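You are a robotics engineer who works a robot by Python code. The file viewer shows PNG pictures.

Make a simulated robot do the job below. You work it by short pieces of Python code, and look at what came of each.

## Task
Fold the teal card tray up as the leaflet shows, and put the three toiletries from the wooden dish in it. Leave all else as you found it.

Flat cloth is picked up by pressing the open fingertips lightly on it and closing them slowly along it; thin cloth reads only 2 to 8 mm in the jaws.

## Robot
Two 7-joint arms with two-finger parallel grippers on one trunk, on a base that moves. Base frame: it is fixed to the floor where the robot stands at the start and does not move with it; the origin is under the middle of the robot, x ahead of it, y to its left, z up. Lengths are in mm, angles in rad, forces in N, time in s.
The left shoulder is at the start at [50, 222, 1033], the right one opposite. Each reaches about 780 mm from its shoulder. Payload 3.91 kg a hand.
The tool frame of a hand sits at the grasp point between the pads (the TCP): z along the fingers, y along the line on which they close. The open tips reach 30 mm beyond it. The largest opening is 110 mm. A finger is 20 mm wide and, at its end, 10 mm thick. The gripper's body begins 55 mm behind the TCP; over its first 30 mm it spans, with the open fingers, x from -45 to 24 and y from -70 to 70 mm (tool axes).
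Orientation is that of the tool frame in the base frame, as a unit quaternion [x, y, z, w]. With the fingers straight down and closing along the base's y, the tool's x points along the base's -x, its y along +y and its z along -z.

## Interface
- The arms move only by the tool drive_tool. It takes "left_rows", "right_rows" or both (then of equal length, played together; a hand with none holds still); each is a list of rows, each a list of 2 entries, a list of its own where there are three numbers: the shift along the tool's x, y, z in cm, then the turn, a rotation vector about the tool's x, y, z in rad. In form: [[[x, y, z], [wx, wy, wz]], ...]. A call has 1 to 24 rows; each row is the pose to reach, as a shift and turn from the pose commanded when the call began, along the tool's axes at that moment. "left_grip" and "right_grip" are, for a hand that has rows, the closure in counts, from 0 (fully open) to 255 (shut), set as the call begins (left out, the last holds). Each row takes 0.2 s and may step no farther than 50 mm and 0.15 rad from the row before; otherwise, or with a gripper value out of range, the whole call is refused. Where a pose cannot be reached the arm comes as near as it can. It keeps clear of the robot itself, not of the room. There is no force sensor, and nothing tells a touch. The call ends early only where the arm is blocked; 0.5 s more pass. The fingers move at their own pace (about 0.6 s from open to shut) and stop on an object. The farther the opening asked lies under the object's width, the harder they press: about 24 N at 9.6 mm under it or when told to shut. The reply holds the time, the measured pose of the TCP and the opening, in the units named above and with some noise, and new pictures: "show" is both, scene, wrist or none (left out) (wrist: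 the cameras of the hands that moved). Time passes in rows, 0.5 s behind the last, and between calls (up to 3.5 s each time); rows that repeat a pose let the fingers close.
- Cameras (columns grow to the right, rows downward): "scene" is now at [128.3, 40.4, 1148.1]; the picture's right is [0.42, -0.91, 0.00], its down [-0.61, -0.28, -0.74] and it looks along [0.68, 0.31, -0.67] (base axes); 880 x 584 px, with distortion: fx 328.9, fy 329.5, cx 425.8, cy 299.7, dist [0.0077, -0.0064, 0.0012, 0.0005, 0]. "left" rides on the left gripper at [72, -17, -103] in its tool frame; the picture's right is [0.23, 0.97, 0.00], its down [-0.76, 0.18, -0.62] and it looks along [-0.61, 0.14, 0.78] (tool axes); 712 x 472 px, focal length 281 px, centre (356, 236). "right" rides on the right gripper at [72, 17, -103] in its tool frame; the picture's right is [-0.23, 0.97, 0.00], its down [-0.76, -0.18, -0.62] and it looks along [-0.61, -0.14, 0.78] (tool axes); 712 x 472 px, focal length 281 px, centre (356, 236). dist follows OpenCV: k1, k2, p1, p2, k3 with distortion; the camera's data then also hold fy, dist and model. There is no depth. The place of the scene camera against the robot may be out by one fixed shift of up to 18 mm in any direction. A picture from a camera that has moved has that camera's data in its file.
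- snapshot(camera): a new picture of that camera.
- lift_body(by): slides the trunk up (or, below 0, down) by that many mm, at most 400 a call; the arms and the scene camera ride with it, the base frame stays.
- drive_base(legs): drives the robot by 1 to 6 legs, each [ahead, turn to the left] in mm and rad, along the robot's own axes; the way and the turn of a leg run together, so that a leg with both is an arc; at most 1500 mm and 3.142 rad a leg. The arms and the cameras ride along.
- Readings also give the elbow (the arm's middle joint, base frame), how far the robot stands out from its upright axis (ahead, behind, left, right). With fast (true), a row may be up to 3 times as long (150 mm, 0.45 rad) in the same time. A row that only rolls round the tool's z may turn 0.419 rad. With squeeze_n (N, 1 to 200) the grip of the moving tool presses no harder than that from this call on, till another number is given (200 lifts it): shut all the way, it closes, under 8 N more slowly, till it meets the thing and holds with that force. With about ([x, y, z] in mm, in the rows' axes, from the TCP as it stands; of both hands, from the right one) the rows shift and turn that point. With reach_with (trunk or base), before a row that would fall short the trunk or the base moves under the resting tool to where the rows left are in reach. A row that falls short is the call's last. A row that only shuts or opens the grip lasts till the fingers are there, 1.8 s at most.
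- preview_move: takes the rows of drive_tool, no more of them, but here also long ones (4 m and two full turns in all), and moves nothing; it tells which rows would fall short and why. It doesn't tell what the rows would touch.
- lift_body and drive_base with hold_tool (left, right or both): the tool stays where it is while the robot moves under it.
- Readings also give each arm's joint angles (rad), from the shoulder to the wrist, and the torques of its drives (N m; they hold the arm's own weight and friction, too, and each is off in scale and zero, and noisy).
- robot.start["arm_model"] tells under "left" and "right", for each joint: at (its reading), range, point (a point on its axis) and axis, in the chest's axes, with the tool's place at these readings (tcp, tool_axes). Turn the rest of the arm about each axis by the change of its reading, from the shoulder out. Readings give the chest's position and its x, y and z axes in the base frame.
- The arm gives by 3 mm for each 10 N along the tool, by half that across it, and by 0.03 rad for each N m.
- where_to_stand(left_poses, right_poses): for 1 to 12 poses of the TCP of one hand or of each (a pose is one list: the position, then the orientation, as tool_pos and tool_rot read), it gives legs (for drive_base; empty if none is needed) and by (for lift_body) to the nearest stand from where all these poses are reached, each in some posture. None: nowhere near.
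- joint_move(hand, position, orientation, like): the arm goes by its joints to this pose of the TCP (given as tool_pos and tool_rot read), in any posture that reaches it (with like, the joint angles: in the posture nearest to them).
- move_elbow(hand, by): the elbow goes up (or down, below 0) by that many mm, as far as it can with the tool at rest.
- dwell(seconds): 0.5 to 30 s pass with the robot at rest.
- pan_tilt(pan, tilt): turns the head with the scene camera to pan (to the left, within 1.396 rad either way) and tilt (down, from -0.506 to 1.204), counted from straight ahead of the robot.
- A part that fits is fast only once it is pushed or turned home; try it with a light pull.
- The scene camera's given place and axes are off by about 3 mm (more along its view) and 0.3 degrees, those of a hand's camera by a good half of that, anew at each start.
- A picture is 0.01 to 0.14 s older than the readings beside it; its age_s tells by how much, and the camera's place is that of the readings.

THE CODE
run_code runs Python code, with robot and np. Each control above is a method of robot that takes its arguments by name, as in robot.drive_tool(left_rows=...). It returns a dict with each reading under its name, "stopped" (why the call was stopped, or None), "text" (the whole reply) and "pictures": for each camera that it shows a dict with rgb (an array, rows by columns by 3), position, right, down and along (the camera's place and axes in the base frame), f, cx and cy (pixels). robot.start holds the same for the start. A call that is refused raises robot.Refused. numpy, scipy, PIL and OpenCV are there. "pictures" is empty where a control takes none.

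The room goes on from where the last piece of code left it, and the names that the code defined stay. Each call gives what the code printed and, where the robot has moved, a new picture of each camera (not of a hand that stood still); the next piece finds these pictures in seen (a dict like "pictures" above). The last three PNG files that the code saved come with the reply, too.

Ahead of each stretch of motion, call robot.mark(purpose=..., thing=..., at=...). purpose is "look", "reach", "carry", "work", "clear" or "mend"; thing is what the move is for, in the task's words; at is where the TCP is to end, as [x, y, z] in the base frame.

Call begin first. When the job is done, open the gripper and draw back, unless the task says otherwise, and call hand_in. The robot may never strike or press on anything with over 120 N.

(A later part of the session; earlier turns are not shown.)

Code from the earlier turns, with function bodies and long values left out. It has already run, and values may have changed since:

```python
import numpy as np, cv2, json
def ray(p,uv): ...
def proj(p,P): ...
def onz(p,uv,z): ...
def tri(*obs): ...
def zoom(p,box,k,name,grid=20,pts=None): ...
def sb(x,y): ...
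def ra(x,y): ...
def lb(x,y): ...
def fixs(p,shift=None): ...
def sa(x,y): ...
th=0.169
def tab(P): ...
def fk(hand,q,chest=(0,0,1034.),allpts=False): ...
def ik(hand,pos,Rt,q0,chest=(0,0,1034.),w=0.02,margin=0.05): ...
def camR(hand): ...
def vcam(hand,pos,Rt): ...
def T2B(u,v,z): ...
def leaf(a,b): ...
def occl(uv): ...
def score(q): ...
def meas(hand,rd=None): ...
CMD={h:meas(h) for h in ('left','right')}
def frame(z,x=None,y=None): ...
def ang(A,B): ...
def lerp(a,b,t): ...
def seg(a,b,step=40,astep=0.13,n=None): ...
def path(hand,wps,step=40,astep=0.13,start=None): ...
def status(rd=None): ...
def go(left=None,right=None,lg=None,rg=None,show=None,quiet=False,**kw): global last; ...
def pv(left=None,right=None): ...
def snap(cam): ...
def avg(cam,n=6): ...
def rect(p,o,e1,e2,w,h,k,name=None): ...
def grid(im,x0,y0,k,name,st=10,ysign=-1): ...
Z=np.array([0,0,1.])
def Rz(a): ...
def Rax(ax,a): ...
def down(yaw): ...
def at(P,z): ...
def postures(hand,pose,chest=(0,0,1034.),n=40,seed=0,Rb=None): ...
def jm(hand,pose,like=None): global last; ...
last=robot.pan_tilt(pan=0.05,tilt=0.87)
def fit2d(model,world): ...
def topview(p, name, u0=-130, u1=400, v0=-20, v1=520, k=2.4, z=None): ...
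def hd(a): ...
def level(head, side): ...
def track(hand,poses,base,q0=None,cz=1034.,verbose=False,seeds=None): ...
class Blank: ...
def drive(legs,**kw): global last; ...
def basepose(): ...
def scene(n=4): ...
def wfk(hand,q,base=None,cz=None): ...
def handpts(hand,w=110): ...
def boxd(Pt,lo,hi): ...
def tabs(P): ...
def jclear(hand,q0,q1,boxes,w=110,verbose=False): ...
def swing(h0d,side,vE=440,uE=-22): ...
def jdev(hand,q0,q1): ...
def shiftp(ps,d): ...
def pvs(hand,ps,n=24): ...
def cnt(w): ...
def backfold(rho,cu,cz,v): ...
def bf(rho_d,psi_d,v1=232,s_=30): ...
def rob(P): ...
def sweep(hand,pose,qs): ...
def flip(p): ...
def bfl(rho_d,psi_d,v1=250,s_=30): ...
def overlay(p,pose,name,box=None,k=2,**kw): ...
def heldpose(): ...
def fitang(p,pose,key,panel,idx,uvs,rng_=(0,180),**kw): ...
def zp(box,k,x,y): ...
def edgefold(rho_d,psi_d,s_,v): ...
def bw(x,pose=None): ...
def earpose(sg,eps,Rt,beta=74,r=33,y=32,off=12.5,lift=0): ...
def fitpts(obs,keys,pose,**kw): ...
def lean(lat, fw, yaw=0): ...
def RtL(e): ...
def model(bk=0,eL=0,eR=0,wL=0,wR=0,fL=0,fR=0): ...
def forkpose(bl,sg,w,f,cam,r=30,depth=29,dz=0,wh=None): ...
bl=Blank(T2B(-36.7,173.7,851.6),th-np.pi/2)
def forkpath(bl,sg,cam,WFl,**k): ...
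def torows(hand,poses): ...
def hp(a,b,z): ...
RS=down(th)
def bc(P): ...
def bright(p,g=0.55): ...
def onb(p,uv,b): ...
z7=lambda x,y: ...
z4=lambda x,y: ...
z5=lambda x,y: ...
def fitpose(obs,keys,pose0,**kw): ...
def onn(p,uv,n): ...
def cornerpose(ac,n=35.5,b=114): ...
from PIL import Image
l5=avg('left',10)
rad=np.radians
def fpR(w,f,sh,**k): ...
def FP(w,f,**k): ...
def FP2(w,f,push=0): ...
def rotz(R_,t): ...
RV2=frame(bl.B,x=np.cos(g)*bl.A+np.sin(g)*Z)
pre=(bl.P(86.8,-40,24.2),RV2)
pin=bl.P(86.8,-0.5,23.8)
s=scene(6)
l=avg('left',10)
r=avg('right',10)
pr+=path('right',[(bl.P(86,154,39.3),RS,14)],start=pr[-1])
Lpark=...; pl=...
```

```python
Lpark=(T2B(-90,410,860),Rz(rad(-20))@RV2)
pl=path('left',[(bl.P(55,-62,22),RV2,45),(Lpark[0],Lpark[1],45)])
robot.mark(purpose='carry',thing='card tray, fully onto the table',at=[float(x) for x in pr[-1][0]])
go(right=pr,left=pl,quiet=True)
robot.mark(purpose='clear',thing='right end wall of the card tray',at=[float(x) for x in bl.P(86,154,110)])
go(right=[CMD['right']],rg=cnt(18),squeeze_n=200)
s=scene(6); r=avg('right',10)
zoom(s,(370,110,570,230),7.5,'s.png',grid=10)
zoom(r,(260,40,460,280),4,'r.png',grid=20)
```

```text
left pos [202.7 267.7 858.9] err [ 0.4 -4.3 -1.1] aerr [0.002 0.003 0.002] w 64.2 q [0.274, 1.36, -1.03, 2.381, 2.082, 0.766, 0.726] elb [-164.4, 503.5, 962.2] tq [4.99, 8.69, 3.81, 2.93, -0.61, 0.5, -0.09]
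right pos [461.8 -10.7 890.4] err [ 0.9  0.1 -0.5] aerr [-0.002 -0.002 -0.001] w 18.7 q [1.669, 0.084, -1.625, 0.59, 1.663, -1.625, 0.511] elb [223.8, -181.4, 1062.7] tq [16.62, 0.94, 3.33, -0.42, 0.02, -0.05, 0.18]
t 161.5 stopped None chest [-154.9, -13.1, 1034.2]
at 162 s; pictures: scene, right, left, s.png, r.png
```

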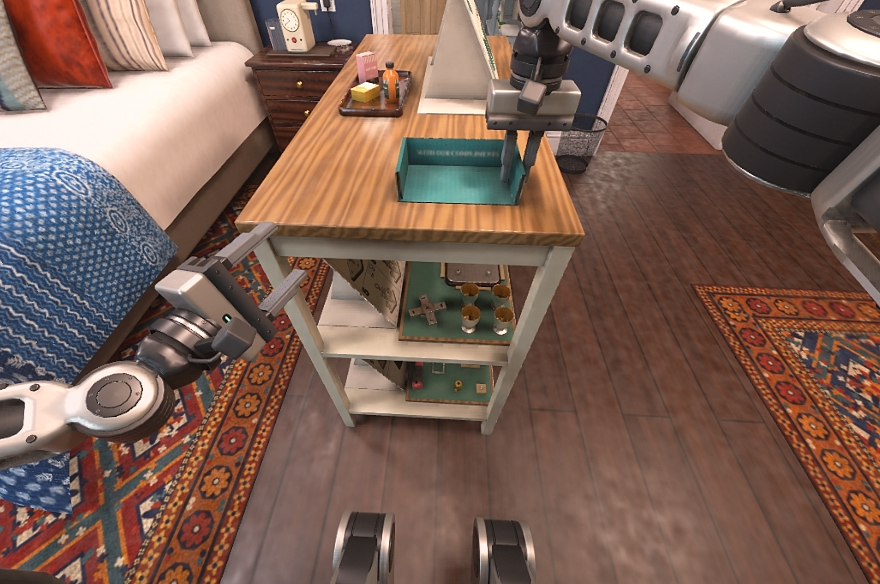

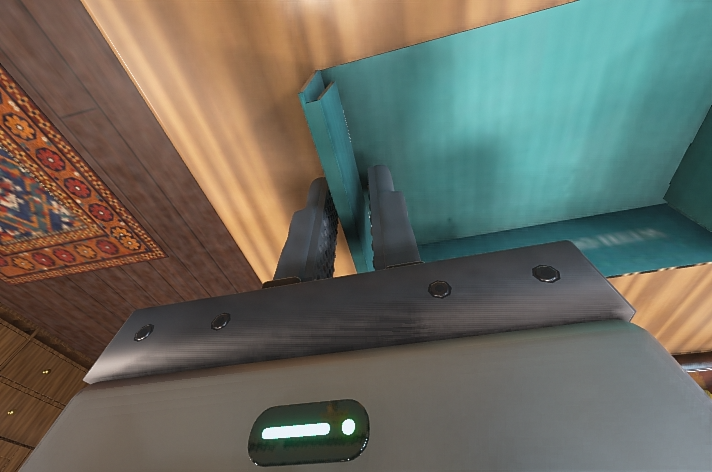

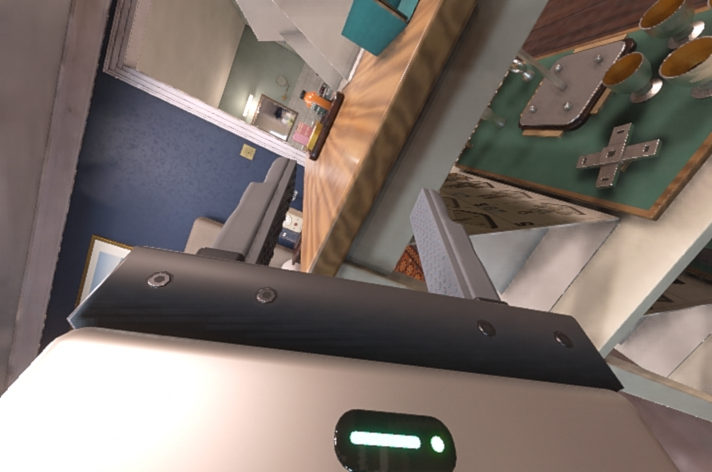

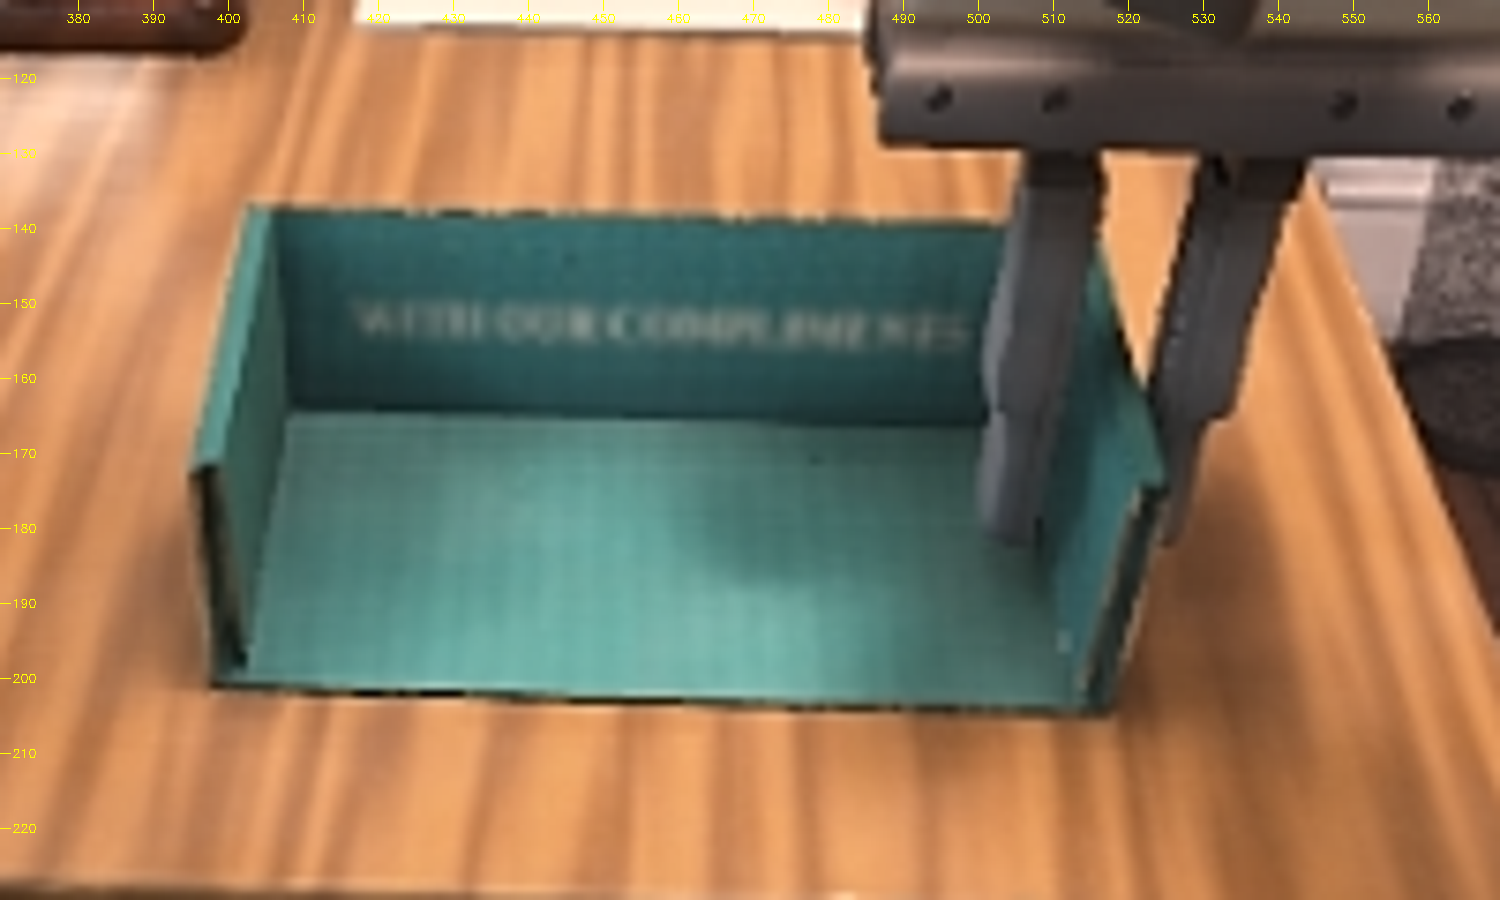

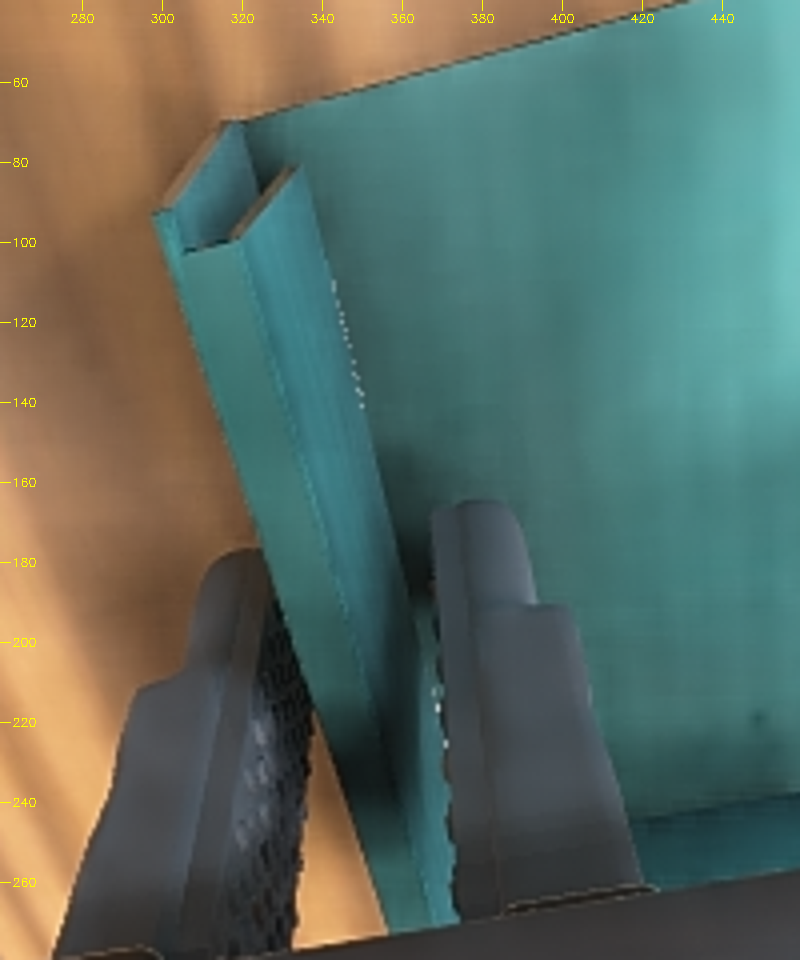

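```python
zoom(bright(l,0.7),(365,175,405,210),24,'l.png',grid=5)
zoom(bright(l5,0.7),(385,195,425,240),22,'l5.png',grid=5)
s=scene(24)
a1=Image.fromarray(s['rgb']).crop((392,160,422,206)).resize((600,920),Image.BICUBIC)
a2=Image.fromarray(s['rgb']).crop((498,162,528,208)).resize((600,920),Image.BICUBIC)
im=Image.new('RGB',(1200,920));im.paste(a1,(0,0));im.paste(a2,(600,0));im.save('s.png')
```

```text
at 162 s; pictures: l.png, l5.png, s.png
```

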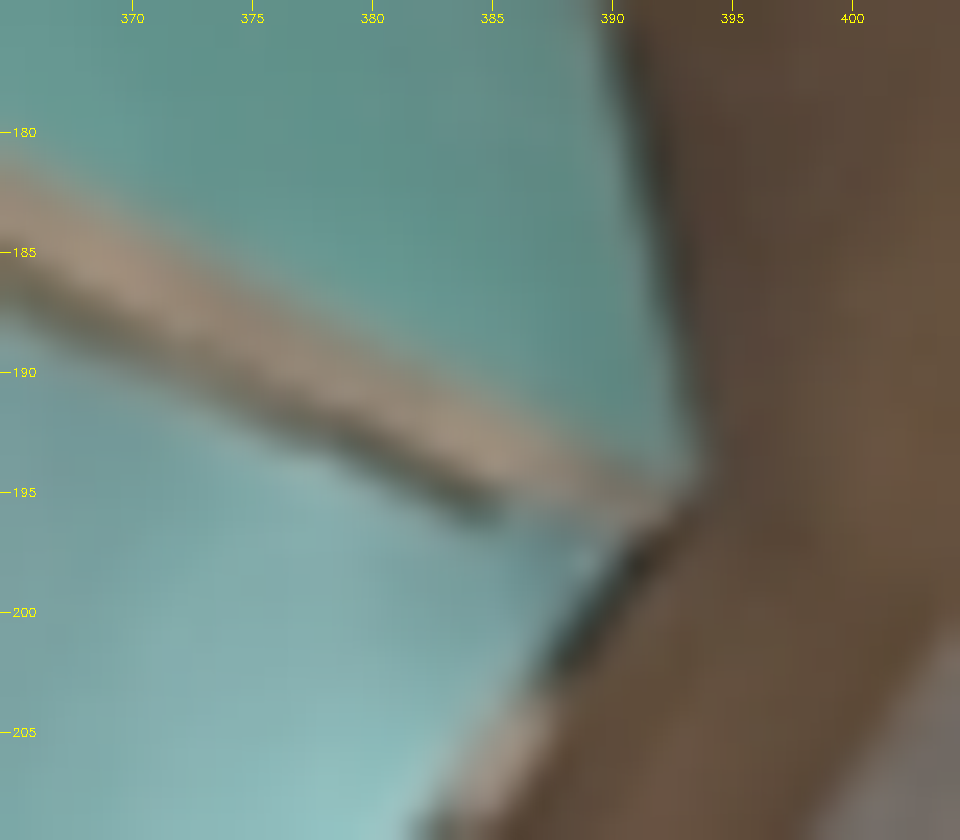

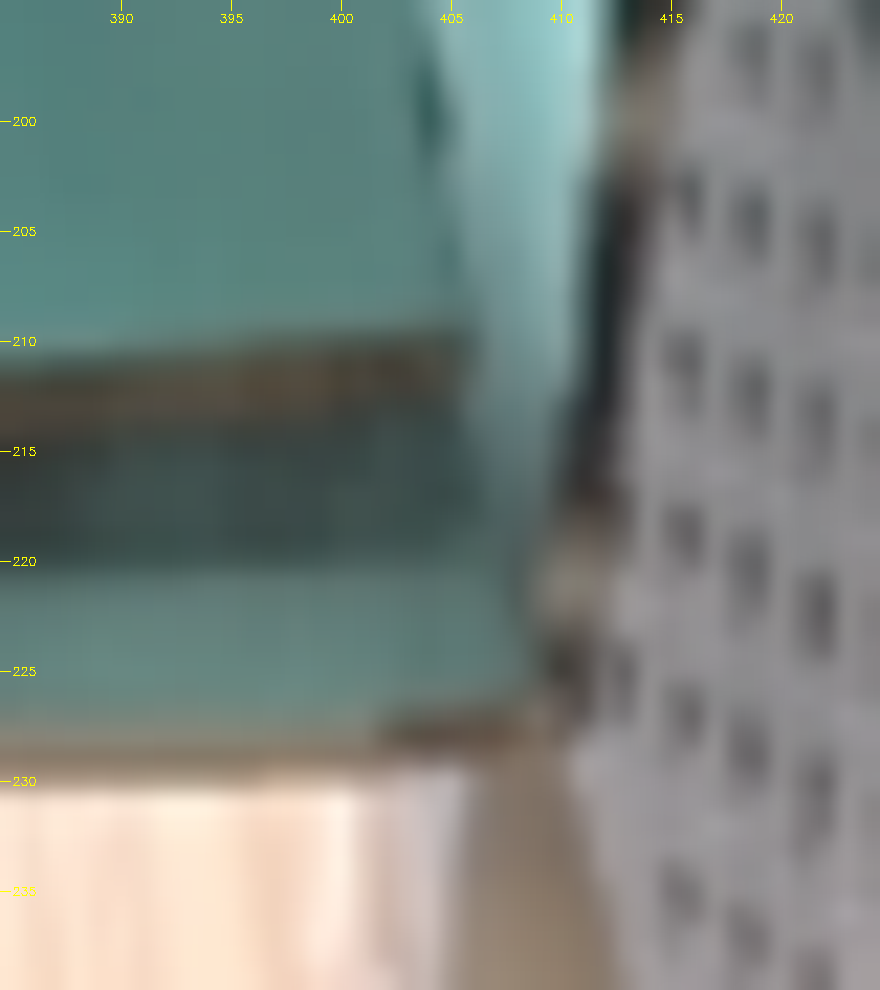

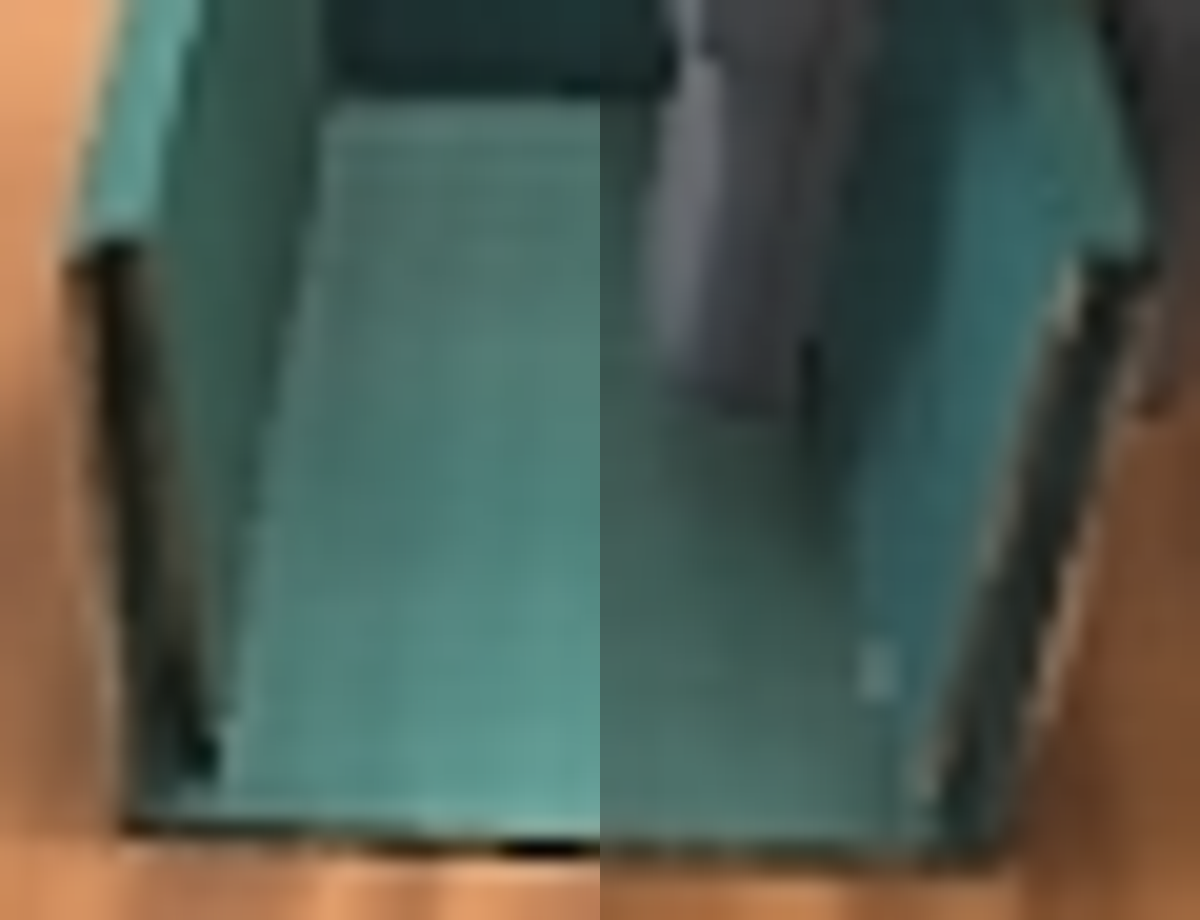

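```python
print('right',onb(l,(392.3,195.7),1).round(1),[onb(l,(384.8,195.5),b).round(1) for b in (6,7.5,9)],onb(l,(320.3,161.3),1).round(1),onb(l,(317.3,164.5),4).round(1))
print('left',onb(l5,(409.8,228),1.5).round(1),[onb(l5,(405.8,211.3),b).round(1) for b in (6.5,8,9.5)],onb(l5,(307,230.5),1.5).round(1),onb(l5,(306,218.5),4.5).round(1))
```

```text
right [88.9  1.  -0.1] [array([84.7,  6. ,  2. ]), array([84. ,  7.5,  1.5]), array([83.3,  9. ,  0.9])] [88.9  1.  46.4] [85.   4.  46.9]
left [-95.1   1.5   0.5] [array([-89.2,   6.5,   2.1]), array([-90.2,   8. ,   1.8]), array([-91.2,   9.5,   1.5])] [-95.    1.5  47.9] [-90.3   4.5  48.1]
at 162 s; pictures: none, as the robot has not moved
```

```python
sA=scene(16)
zoom(sA,(330,40,430,125),12,'s.png',grid=10)
def tz(p,uv,z): return tab(onz(p,uv,z)).round()
print('dish',[tz(sA,uv,851) for uv in [(341,114),(402,116)]],[tz(sA,uv,868) for uv in [(339.5,108),(403,109.5),(411,71),(358,70)]])
print('tray',[tz(sA,uv,851.6) for uv in [(398,201),(517,204.5),(408,164.7)]])
print('bed floor',[tz(sA,uv,0) for uv in [(130,322),(200,245),(275,160),(70,420)]])
print('table legs',[tz(sA,uv,0) for uv in [(350,426),(486,434)]])
print(last['stands out'],tab(np.r_[basepose()[:2],0]),basepose()[2]-th)
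```

```text
dish [array([383., 423., 851.]), array([379., 290., 851.])] [array([369., 420., 868.]), array([368., 285., 868.]), array([623., 290., 868.]), array([624., 429., 868.])]
tray [array([ 59., 263., 852.]), array([ 59.,  84., 852.]), array([170., 258., 852.])]
bed floor [array([ 392., 1507.,    0.]), array([ 896., 1457.,    0.]), array([1812., 1382.,    0.]), array([ -25., 1451.,    0.])]
table legs [array([  7., 477.,   0.]), array([ 6., 15.,  0.])]
[654.0, 293.0, 575.0, 293.0] [-491.019  190.705    0.   ] 0.003999999999999976
at 162 s; pictures: s.png
```

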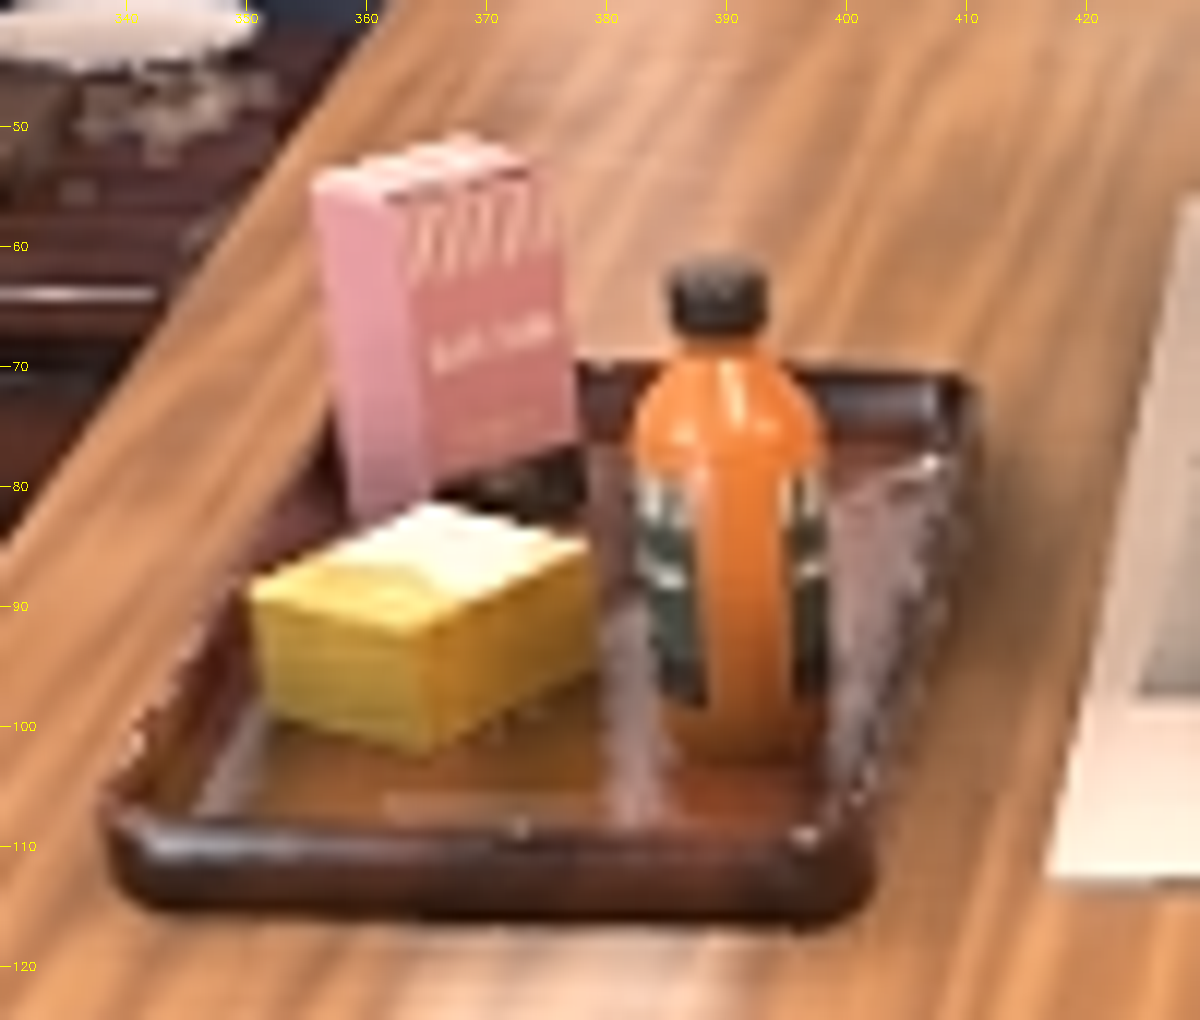

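```python
from scipy.optimize import least_squares
def boxpts(x):
    u,v,yaw,L_,W_,H_,z0=x
    e1=np.array([np.cos(yaw),np.sin(yaw)]);e2=np.array([-e1[1],e1[0]])
    return {(i,j,k):T2B(*(np.array([u,v])+i*L_/2*e1+j*W_/2*e2),z0+k*H_) for i in(-1,1) for j in(-1,1) for k in(0,1)}
def fitbox(obs,x0,z0=856,wz=0.5):
    def f(x):
        Bx=boxpts(x); return np.concatenate([proj(p,Bx[k])[0]-uv for p,k,uv in obs]+[[(x[6]-z0)*wz]])
    z=least_squares(f,x0); print(np.r_[z.x[:2],np.degrees(z.x[2]),z.x[3:]].round(1),np.abs(z.fun).max().round(2)); return z.x
obsS=[(sA,(-1,1,1),(350.3,88.5)),(sA,(-1,-1,1),(364,92.3)),(sA,(1,-1,1),(378.5,84.8)),(sA,(1,1,1),(365,81.5)),(sA,(-1,-1,0),(365,102.5)),(sA,(-1,1,0),(351.7,98.7)),(sA,(1,-1,0),(379.3,94.5))]
xS=fitbox(obsS,[480,385,-.5,70,45,28,856])
obsP=[(sA,(-1,1,1),(355.3,54.5)),(sA,(-1,-1,1),(362.3,56.2)),(sA,(1,-1,1),(374.5,52.3)),(sA,(1,1,1),(367.7,50.7)),(sA,(1,-1,0),(377.5,76.5)),(sA,(-1,-1,0),(365.3,80.8))]
xP=fitbox(obsP,[590,398,-.6,60,25,85,856])
b0=tab(onz(sA,(391,103),856));print(b0)
for H in (80,90,100): print(H,proj(sA,T2B(b0[0]+17,b0[1]+2,856+H)).round(1))
```

```text
[472.2 383.8 -28.   54.5  39.1  20.5 856. ] 0.38
[606.7 401.6 -35.2  43.3  24.6  51.9 856. ] 0.38
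[436.86  320.143 856.   ]
80 [[388.   58.1]]
90 [[387.6  52.3]]
100 [[387.2  46.4]]
at 162 s; pictures: none, as the robot has not moved
```

```python
def DY(yaw): return down(th+rad(yaw))
qR=np.array(last['right_joint angles'])
for ub,vb in ((60,830),(100,830),(140,830)):
    B_=T2B(ub,vb,0); base=(B_[0],B_[1],th)
    ps=[(T2B(ub+400,vb-250,1010),DY(-35)),(T2B(607,402,980),DY(-35)),(T2B(607,402,905),DY(-35)),(T2B(480,380,990),DY(-45)),(T2B(300,300,990),DY(-65)),(T2B(127,120,970),DY(-90)),(T2B(127,120,900),DY(-90)),(T2B(300,300,970),DY(-60)),(T2B(472,384,890),DY(-28)),(T2B(453,322,900),DY(-60)),(T2B(127,232,900),DY(-90))]
    wst,Qs=track('right',ps,base,qR)
    print(ub,round(wst,2)); 
    if ub==100:
        for q in Qs: print(q.round(2),tab(wfk('right',q,base)[2][3]).round())
Rtrav=(T2B(-491+400,191-250,1010),DY(-35))
pr=path('right',[(bl.P(86,153,70),RS,30),(bl.P(86,148,105),RS,40),(Rtrav[0],Rtrav[1],45)])
print(len(pr),pvs('right',pr))
```

```text
60 0.05
100 0.05
[ 2.06  0.97 -1.62  1.83  1.93 -1.83  1.52] [ 314.  374. 1120.]
[ 1.96  0.95 -1.75  1.11  1.71 -1.8   0.77] [ 327.  378. 1103.]
[ 1.83  1.   -1.78  1.21  1.7  -1.63  0.8 ] [ 321.  367. 1076.]
[ 2.06  1.37 -1.65  1.65  1.7  -1.96  1.09] [ 220.  320. 1070.]
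[ 1.38  2.03 -0.96  1.9   1.81 -1.96  1.08] [  37.  334. 1067.]
[ 1.35  2.22 -1.14  1.21  1.6  -1.86  0.59] [ -10.  360. 1078.]
[ 1.48  2.25 -1.38  1.29  1.59 -1.7   0.62] [ -22.  365. 1053.]
[ 1.48  2.03 -1.08  1.94  1.76 -1.94  0.99] [  34.  334. 1054.]
[ 1.37  1.48 -1.2   1.8   1.59 -1.74  0.81] [ 196.  313. 1032.]
[ 1.38  1.57 -1.19  1.68  1.59 -1.75  1.16] [ 169.  310. 1038.]
[ 1.7   2.52 -1.38  1.87  1.55 -1.86  0.91] [ -78.  418. 1008.]
140 -1.9
9 every row is in reach
at 162 s; pictures: scene
```

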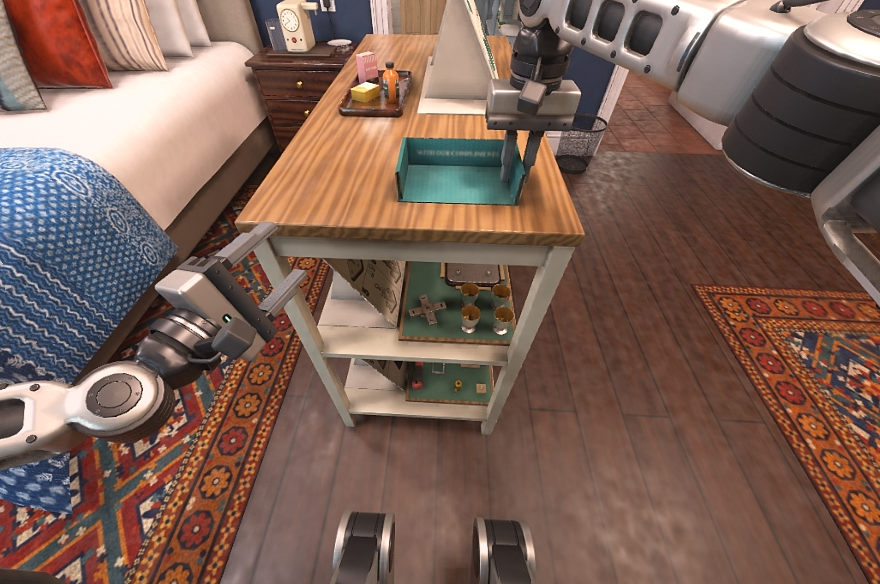

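```python
Rtrav=(T2B(-491+390,191-290,1000),DY(-60))
pr=path('right',[(bl.P(86,153,70),RS,30),(bl.P(86,148,105),RS,40),(Rtrav[0],Rtrav[1],45,0.145)])
print(len(pr),pvs('right',pr))
robot.mark(purpose='clear',thing='folded card tray',at=[float(x) for x in Rtrav[0]])
go(right=pr[:3],quiet=True)
r=avg('right',10)
zoom(r,(260,20,712,300),3.4,'r.png',grid=20)
go(right=pr[3:],rg=cnt(56),quiet=True)
last=robot.move_elbow(hand='left',by=-150)
status(); print(last['stands out'])
s=scene(12)
zoom(s,(380,125,540,215),9,'s.png',grid=10)
```

```text
11 every row is in reach
left pos [202.9 266.8 858.4] err [ 0.6 -5.2 -1.6] aerr [ 0.     0.002 -0.002] w 64.2 q [-0.429, 0.806, -0.098, 2.382, 2.7, 0.286, -0.218] elb [-247.3, 412.5, 838.0] tq [2.46, 7.36, 2.91, 3.55, -0.19, -0.5, -0.07]
right pos [ 276.4 -232.6 1003.2] err [-0.7 -1.   3.2] aerr [0.001 0.002 0.   ] w 56.4 q [2.021, 1.101, -1.585, 1.876, 1.892, -1.876, 1.876] elb [114.7, -452.9, 1098.7] tq [8.75, -2.71, 5.33, -1.24, -0.08, 0.03, 0.15]
t 166.5 stopped None chest [-155.0, -13.1, 1033.8]
[447.0, 293.0, 509.0, 541.0]
at 167 s; pictures: scene, right, r.png, s.png
```

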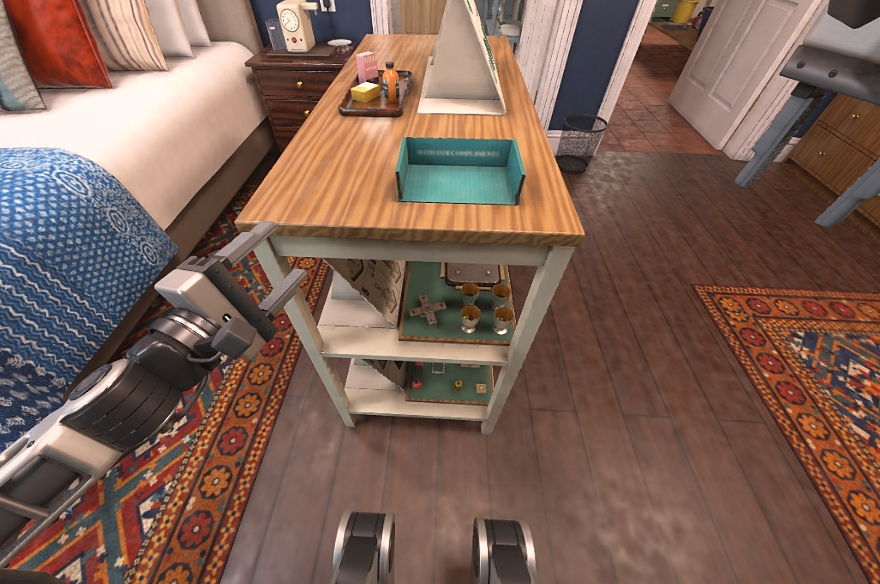

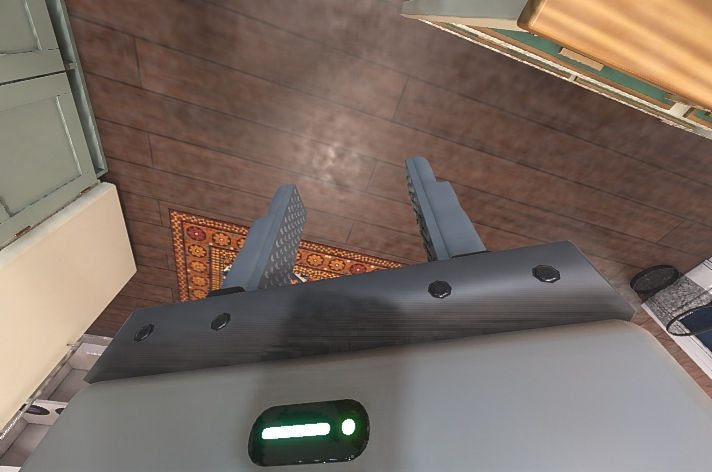

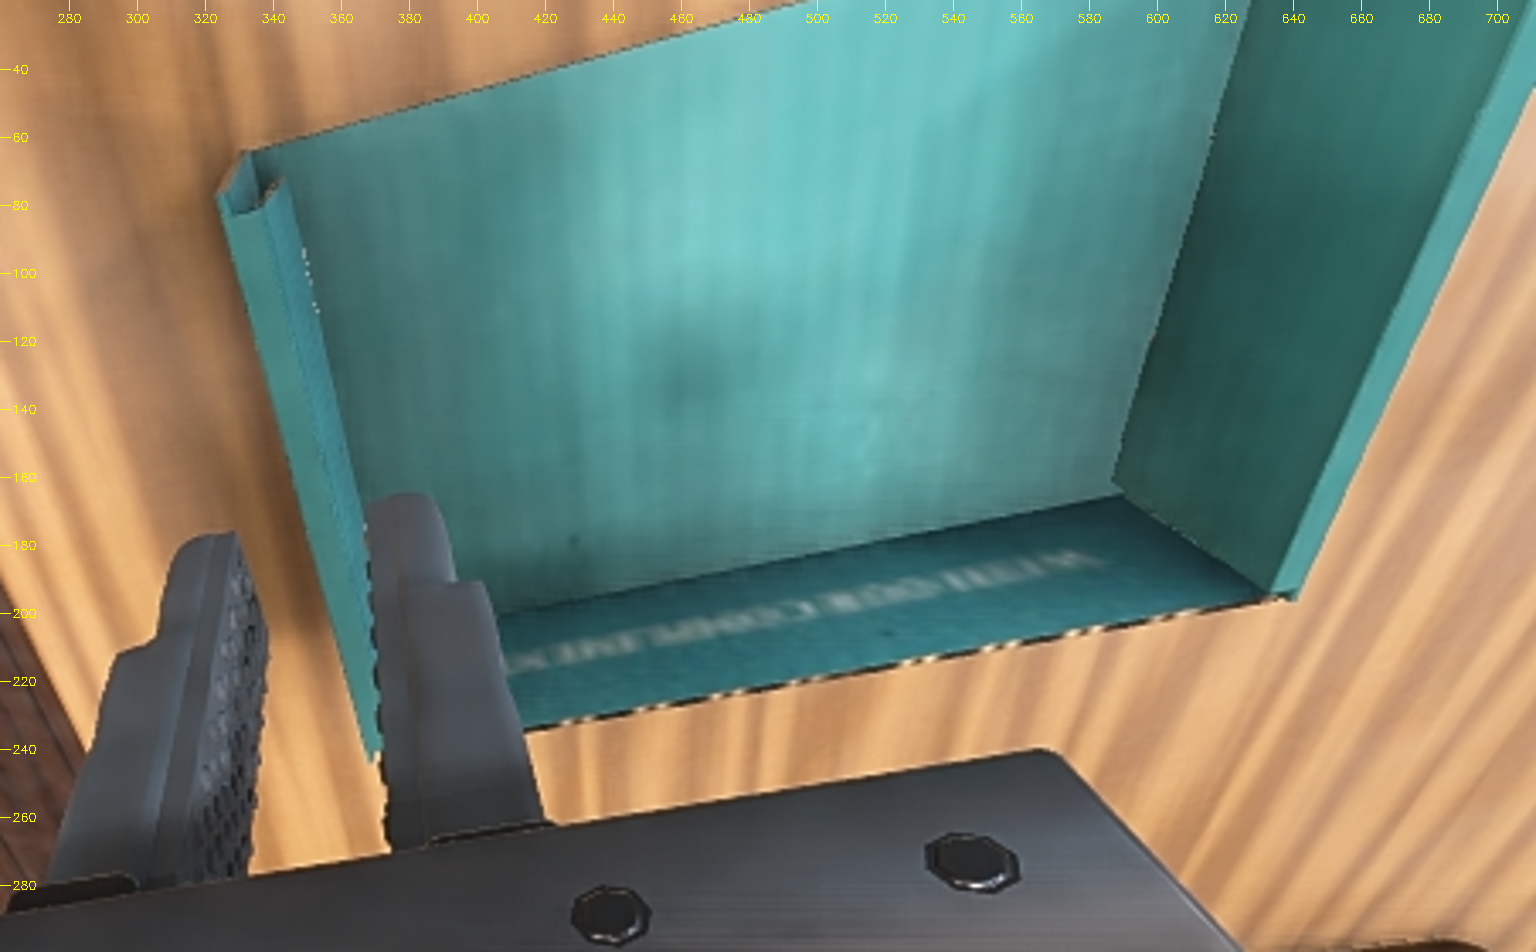

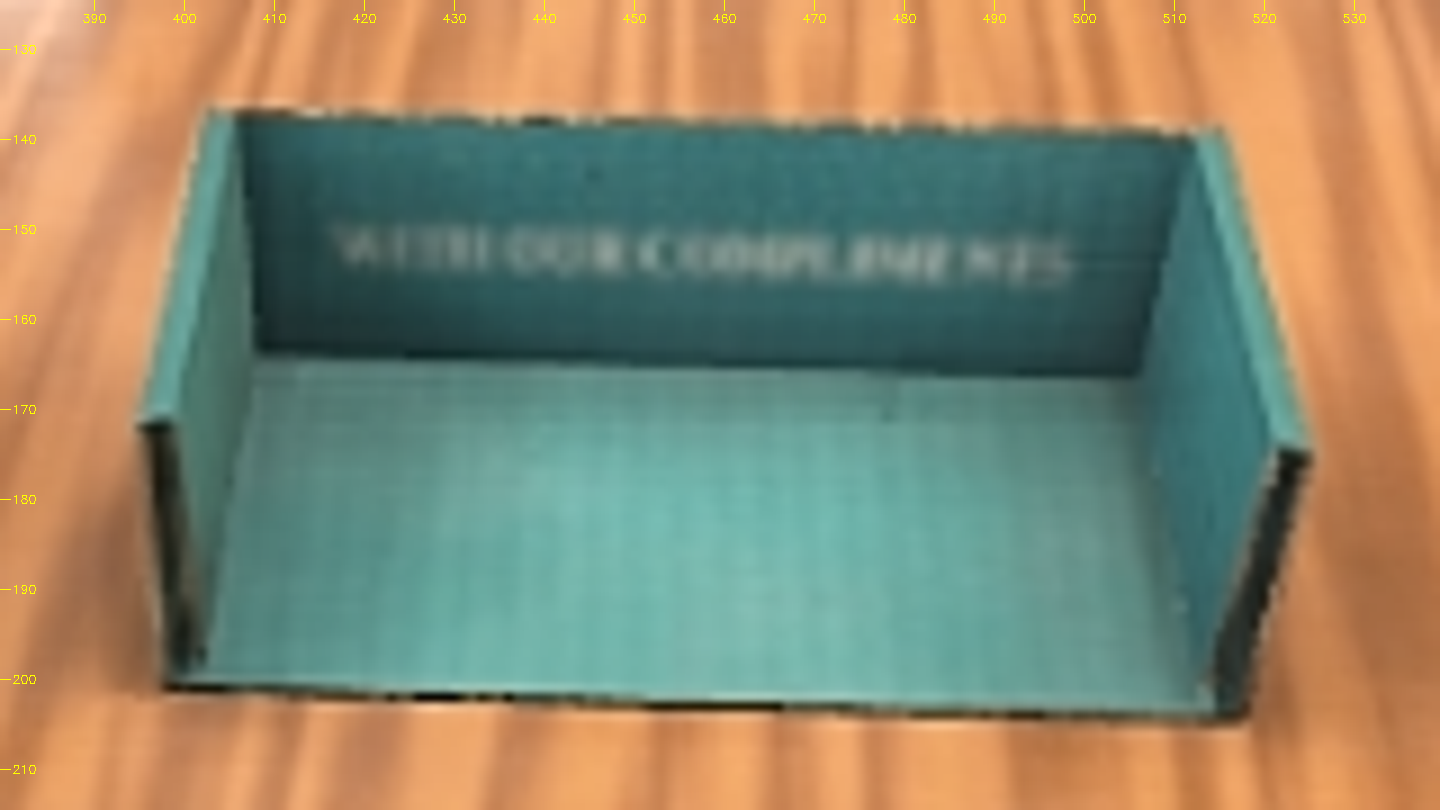

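```python
def onv(p,uv,v):
    o,d=ray(p,uv);o2=tab(o);d2=tab(o+d)-o2;return (o2+d2*(v-o2[1])/d2[1]).round()
for v in (1200,1300,1400):
    print(v,[onv(s,uv,v) for uv in [(130,135),(200,85),(100,190),(178,248),(70,420)]])
zoom(s,(0,0,400,584),2,'s.png',grid=40)
p_,R_,PP=wfk('left',np.array(last['left_joint angles']));print([tab(x).round() for x in PP],tab(p_).round())
```

```text
1200 [array([ 650., 1200.,  675.]), array([1104., 1200.,  679.]), array([ 440., 1200.,  608.]), array([ 539., 1200.,  300.]), array([ -96., 1200.,  228.])]
1300 [array([ 753., 1300.,  629.]), array([1252., 1300.,  633.]), array([ 521., 1300.,  556.]), array([ 630., 1300.,  217.]), array([ -68., 1300.,  137.])]
1400 [array([ 855., 1400.,  583.]), array([1399., 1400.,  587.]), array([ 602., 1400.,  503.]), array([ 721., 1400.,  133.]), array([ -40., 1400.,   47.])]
[array([-442.,  349., 1034.]), array([-442.,  413., 1034.]), array([-468.,  477.,  978.]), array([-511.,  626.,  837.]), array([-427.,  583.,  833.]), array([-268.,  472.,  858.]), array([-216.,  453.,  858.])] [-90. 406. 857.]
at 167 s; pictures: s.png
```

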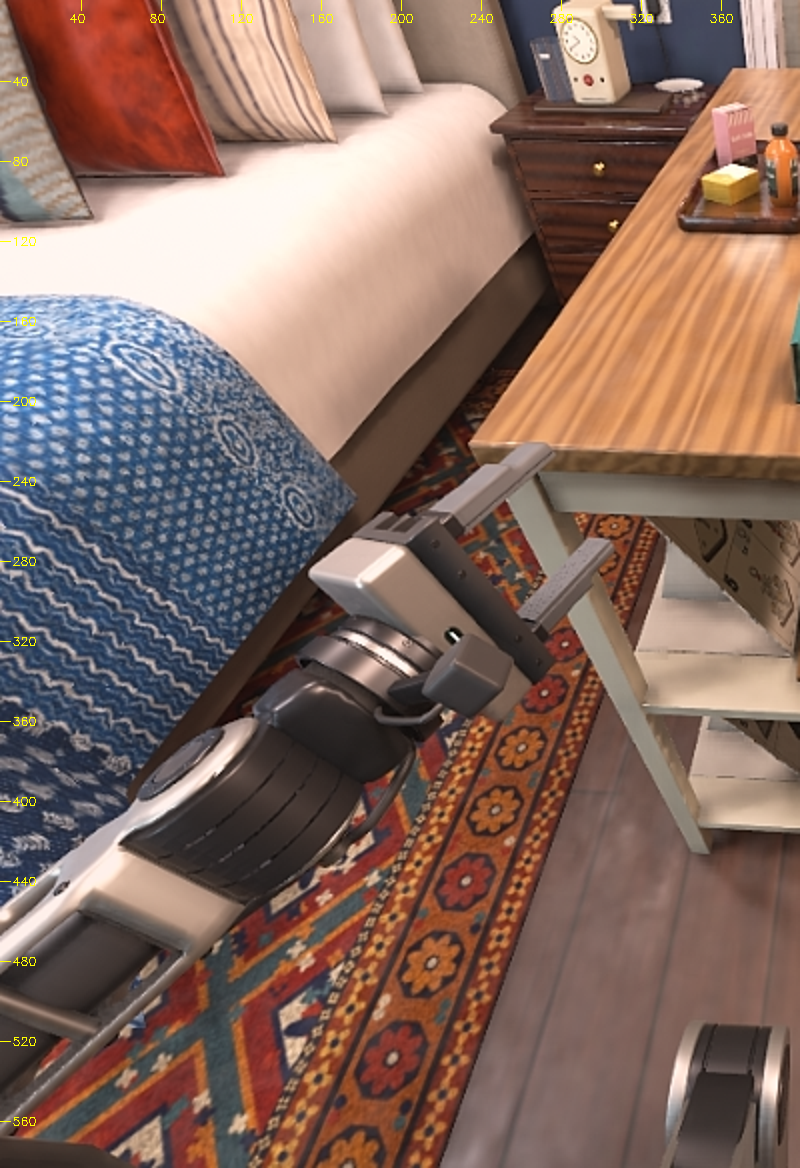

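```python
robot.mark(purpose='reach',thing='toiletries in the wooden dish',at=[float(x) for x in T2B(445,540,1000)])
drive([[0,1.218],[470,0],[366.5,-1.222],[103,0]])
print(tab(np.r_[basepose()[:2],0]),basepose()[2]-th)
last=robot.pan_tilt(pan=-1.1,tilt=0.6)
sB=scene(12)
Image.fromarray(sB['rgb']).resize((1760,1168),Image.BICUBIC).save('s.png')
```

```text
[263.8, 703.5, 0.145] None
left pos [633.6 974.6 856.7] err [0. 0. 0.] aerr [0. 0. 0.] w 64.2 q [-0.429, 0.81, -0.098, 2.381, 2.695, 0.286, -0.211] elb [186.3, 1131.5, 837.6] tq [2.71, 6.18, 3.15, 3.68, -0.2, -0.43, -0.02]
right pos [ 690.4  471.3 1002.2] err [0. 0. 0.] aerr [0. 0. 0.] w 56.4 q [2.018, 1.101, -1.583, 1.878, 1.892, -1.876, 1.878] elb [522.0, 257.1, 1098.9] tq [9.23, -1.87, 5.87, -1.51, -0.03, 0.01, 0.16]
t 176.5 stopped None chest [265.9, 703.0, 1034.1]
[ 43.176 824.991   0.   ] -0.02400000000000002
at 178 s; pictures: scene, right, left, s.png
```

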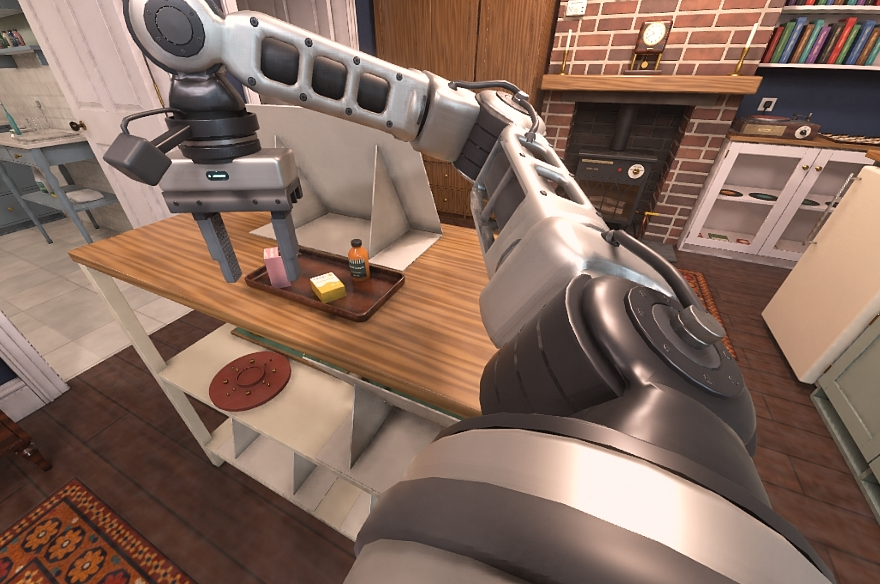

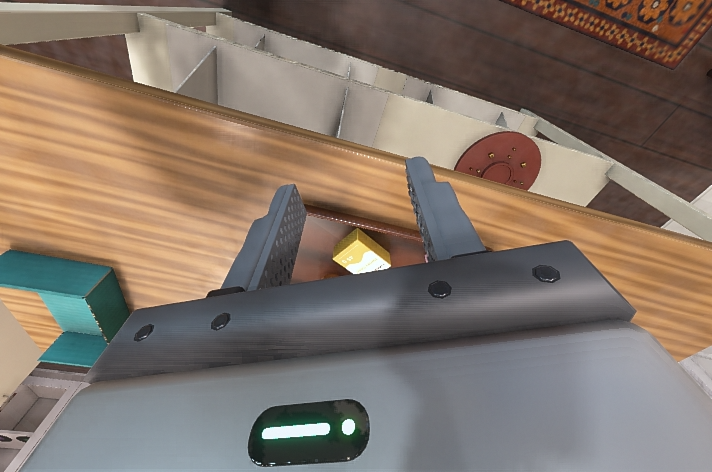

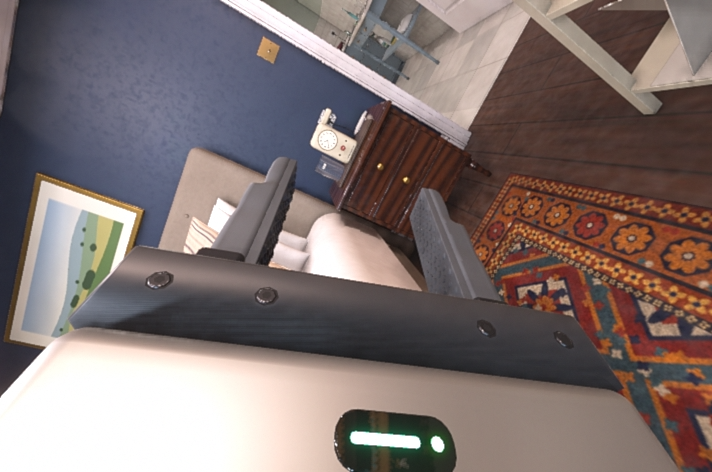

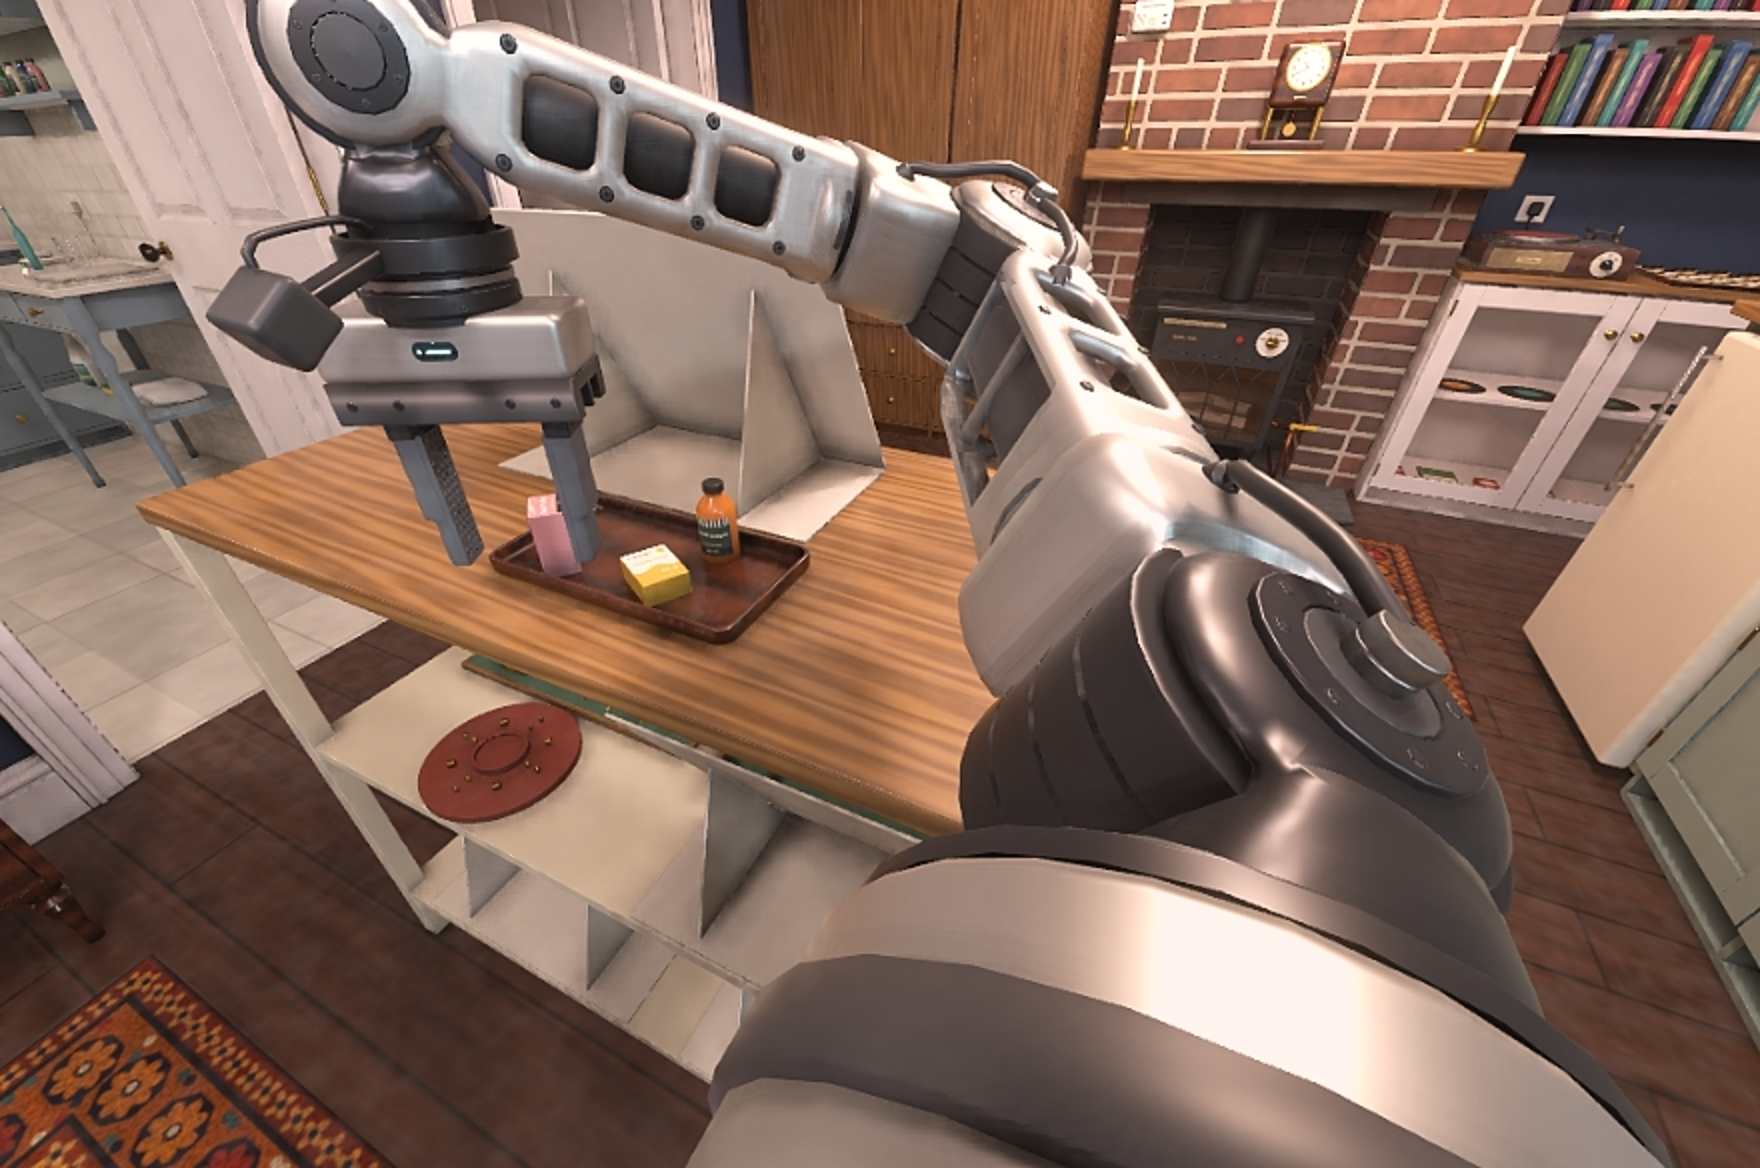

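```python
zoom(sB,(240,225,410,325),9,'s.png',grid=10)
rB=avg('right',8)
zoom(rB,(290,190,430,290),8,'r.png',grid=10)
zoom(rB,(0,230,160,380),6,'r2.png',grid=10)
```

```text
at 178 s; pictures: s.png, r.png, r2.png
```

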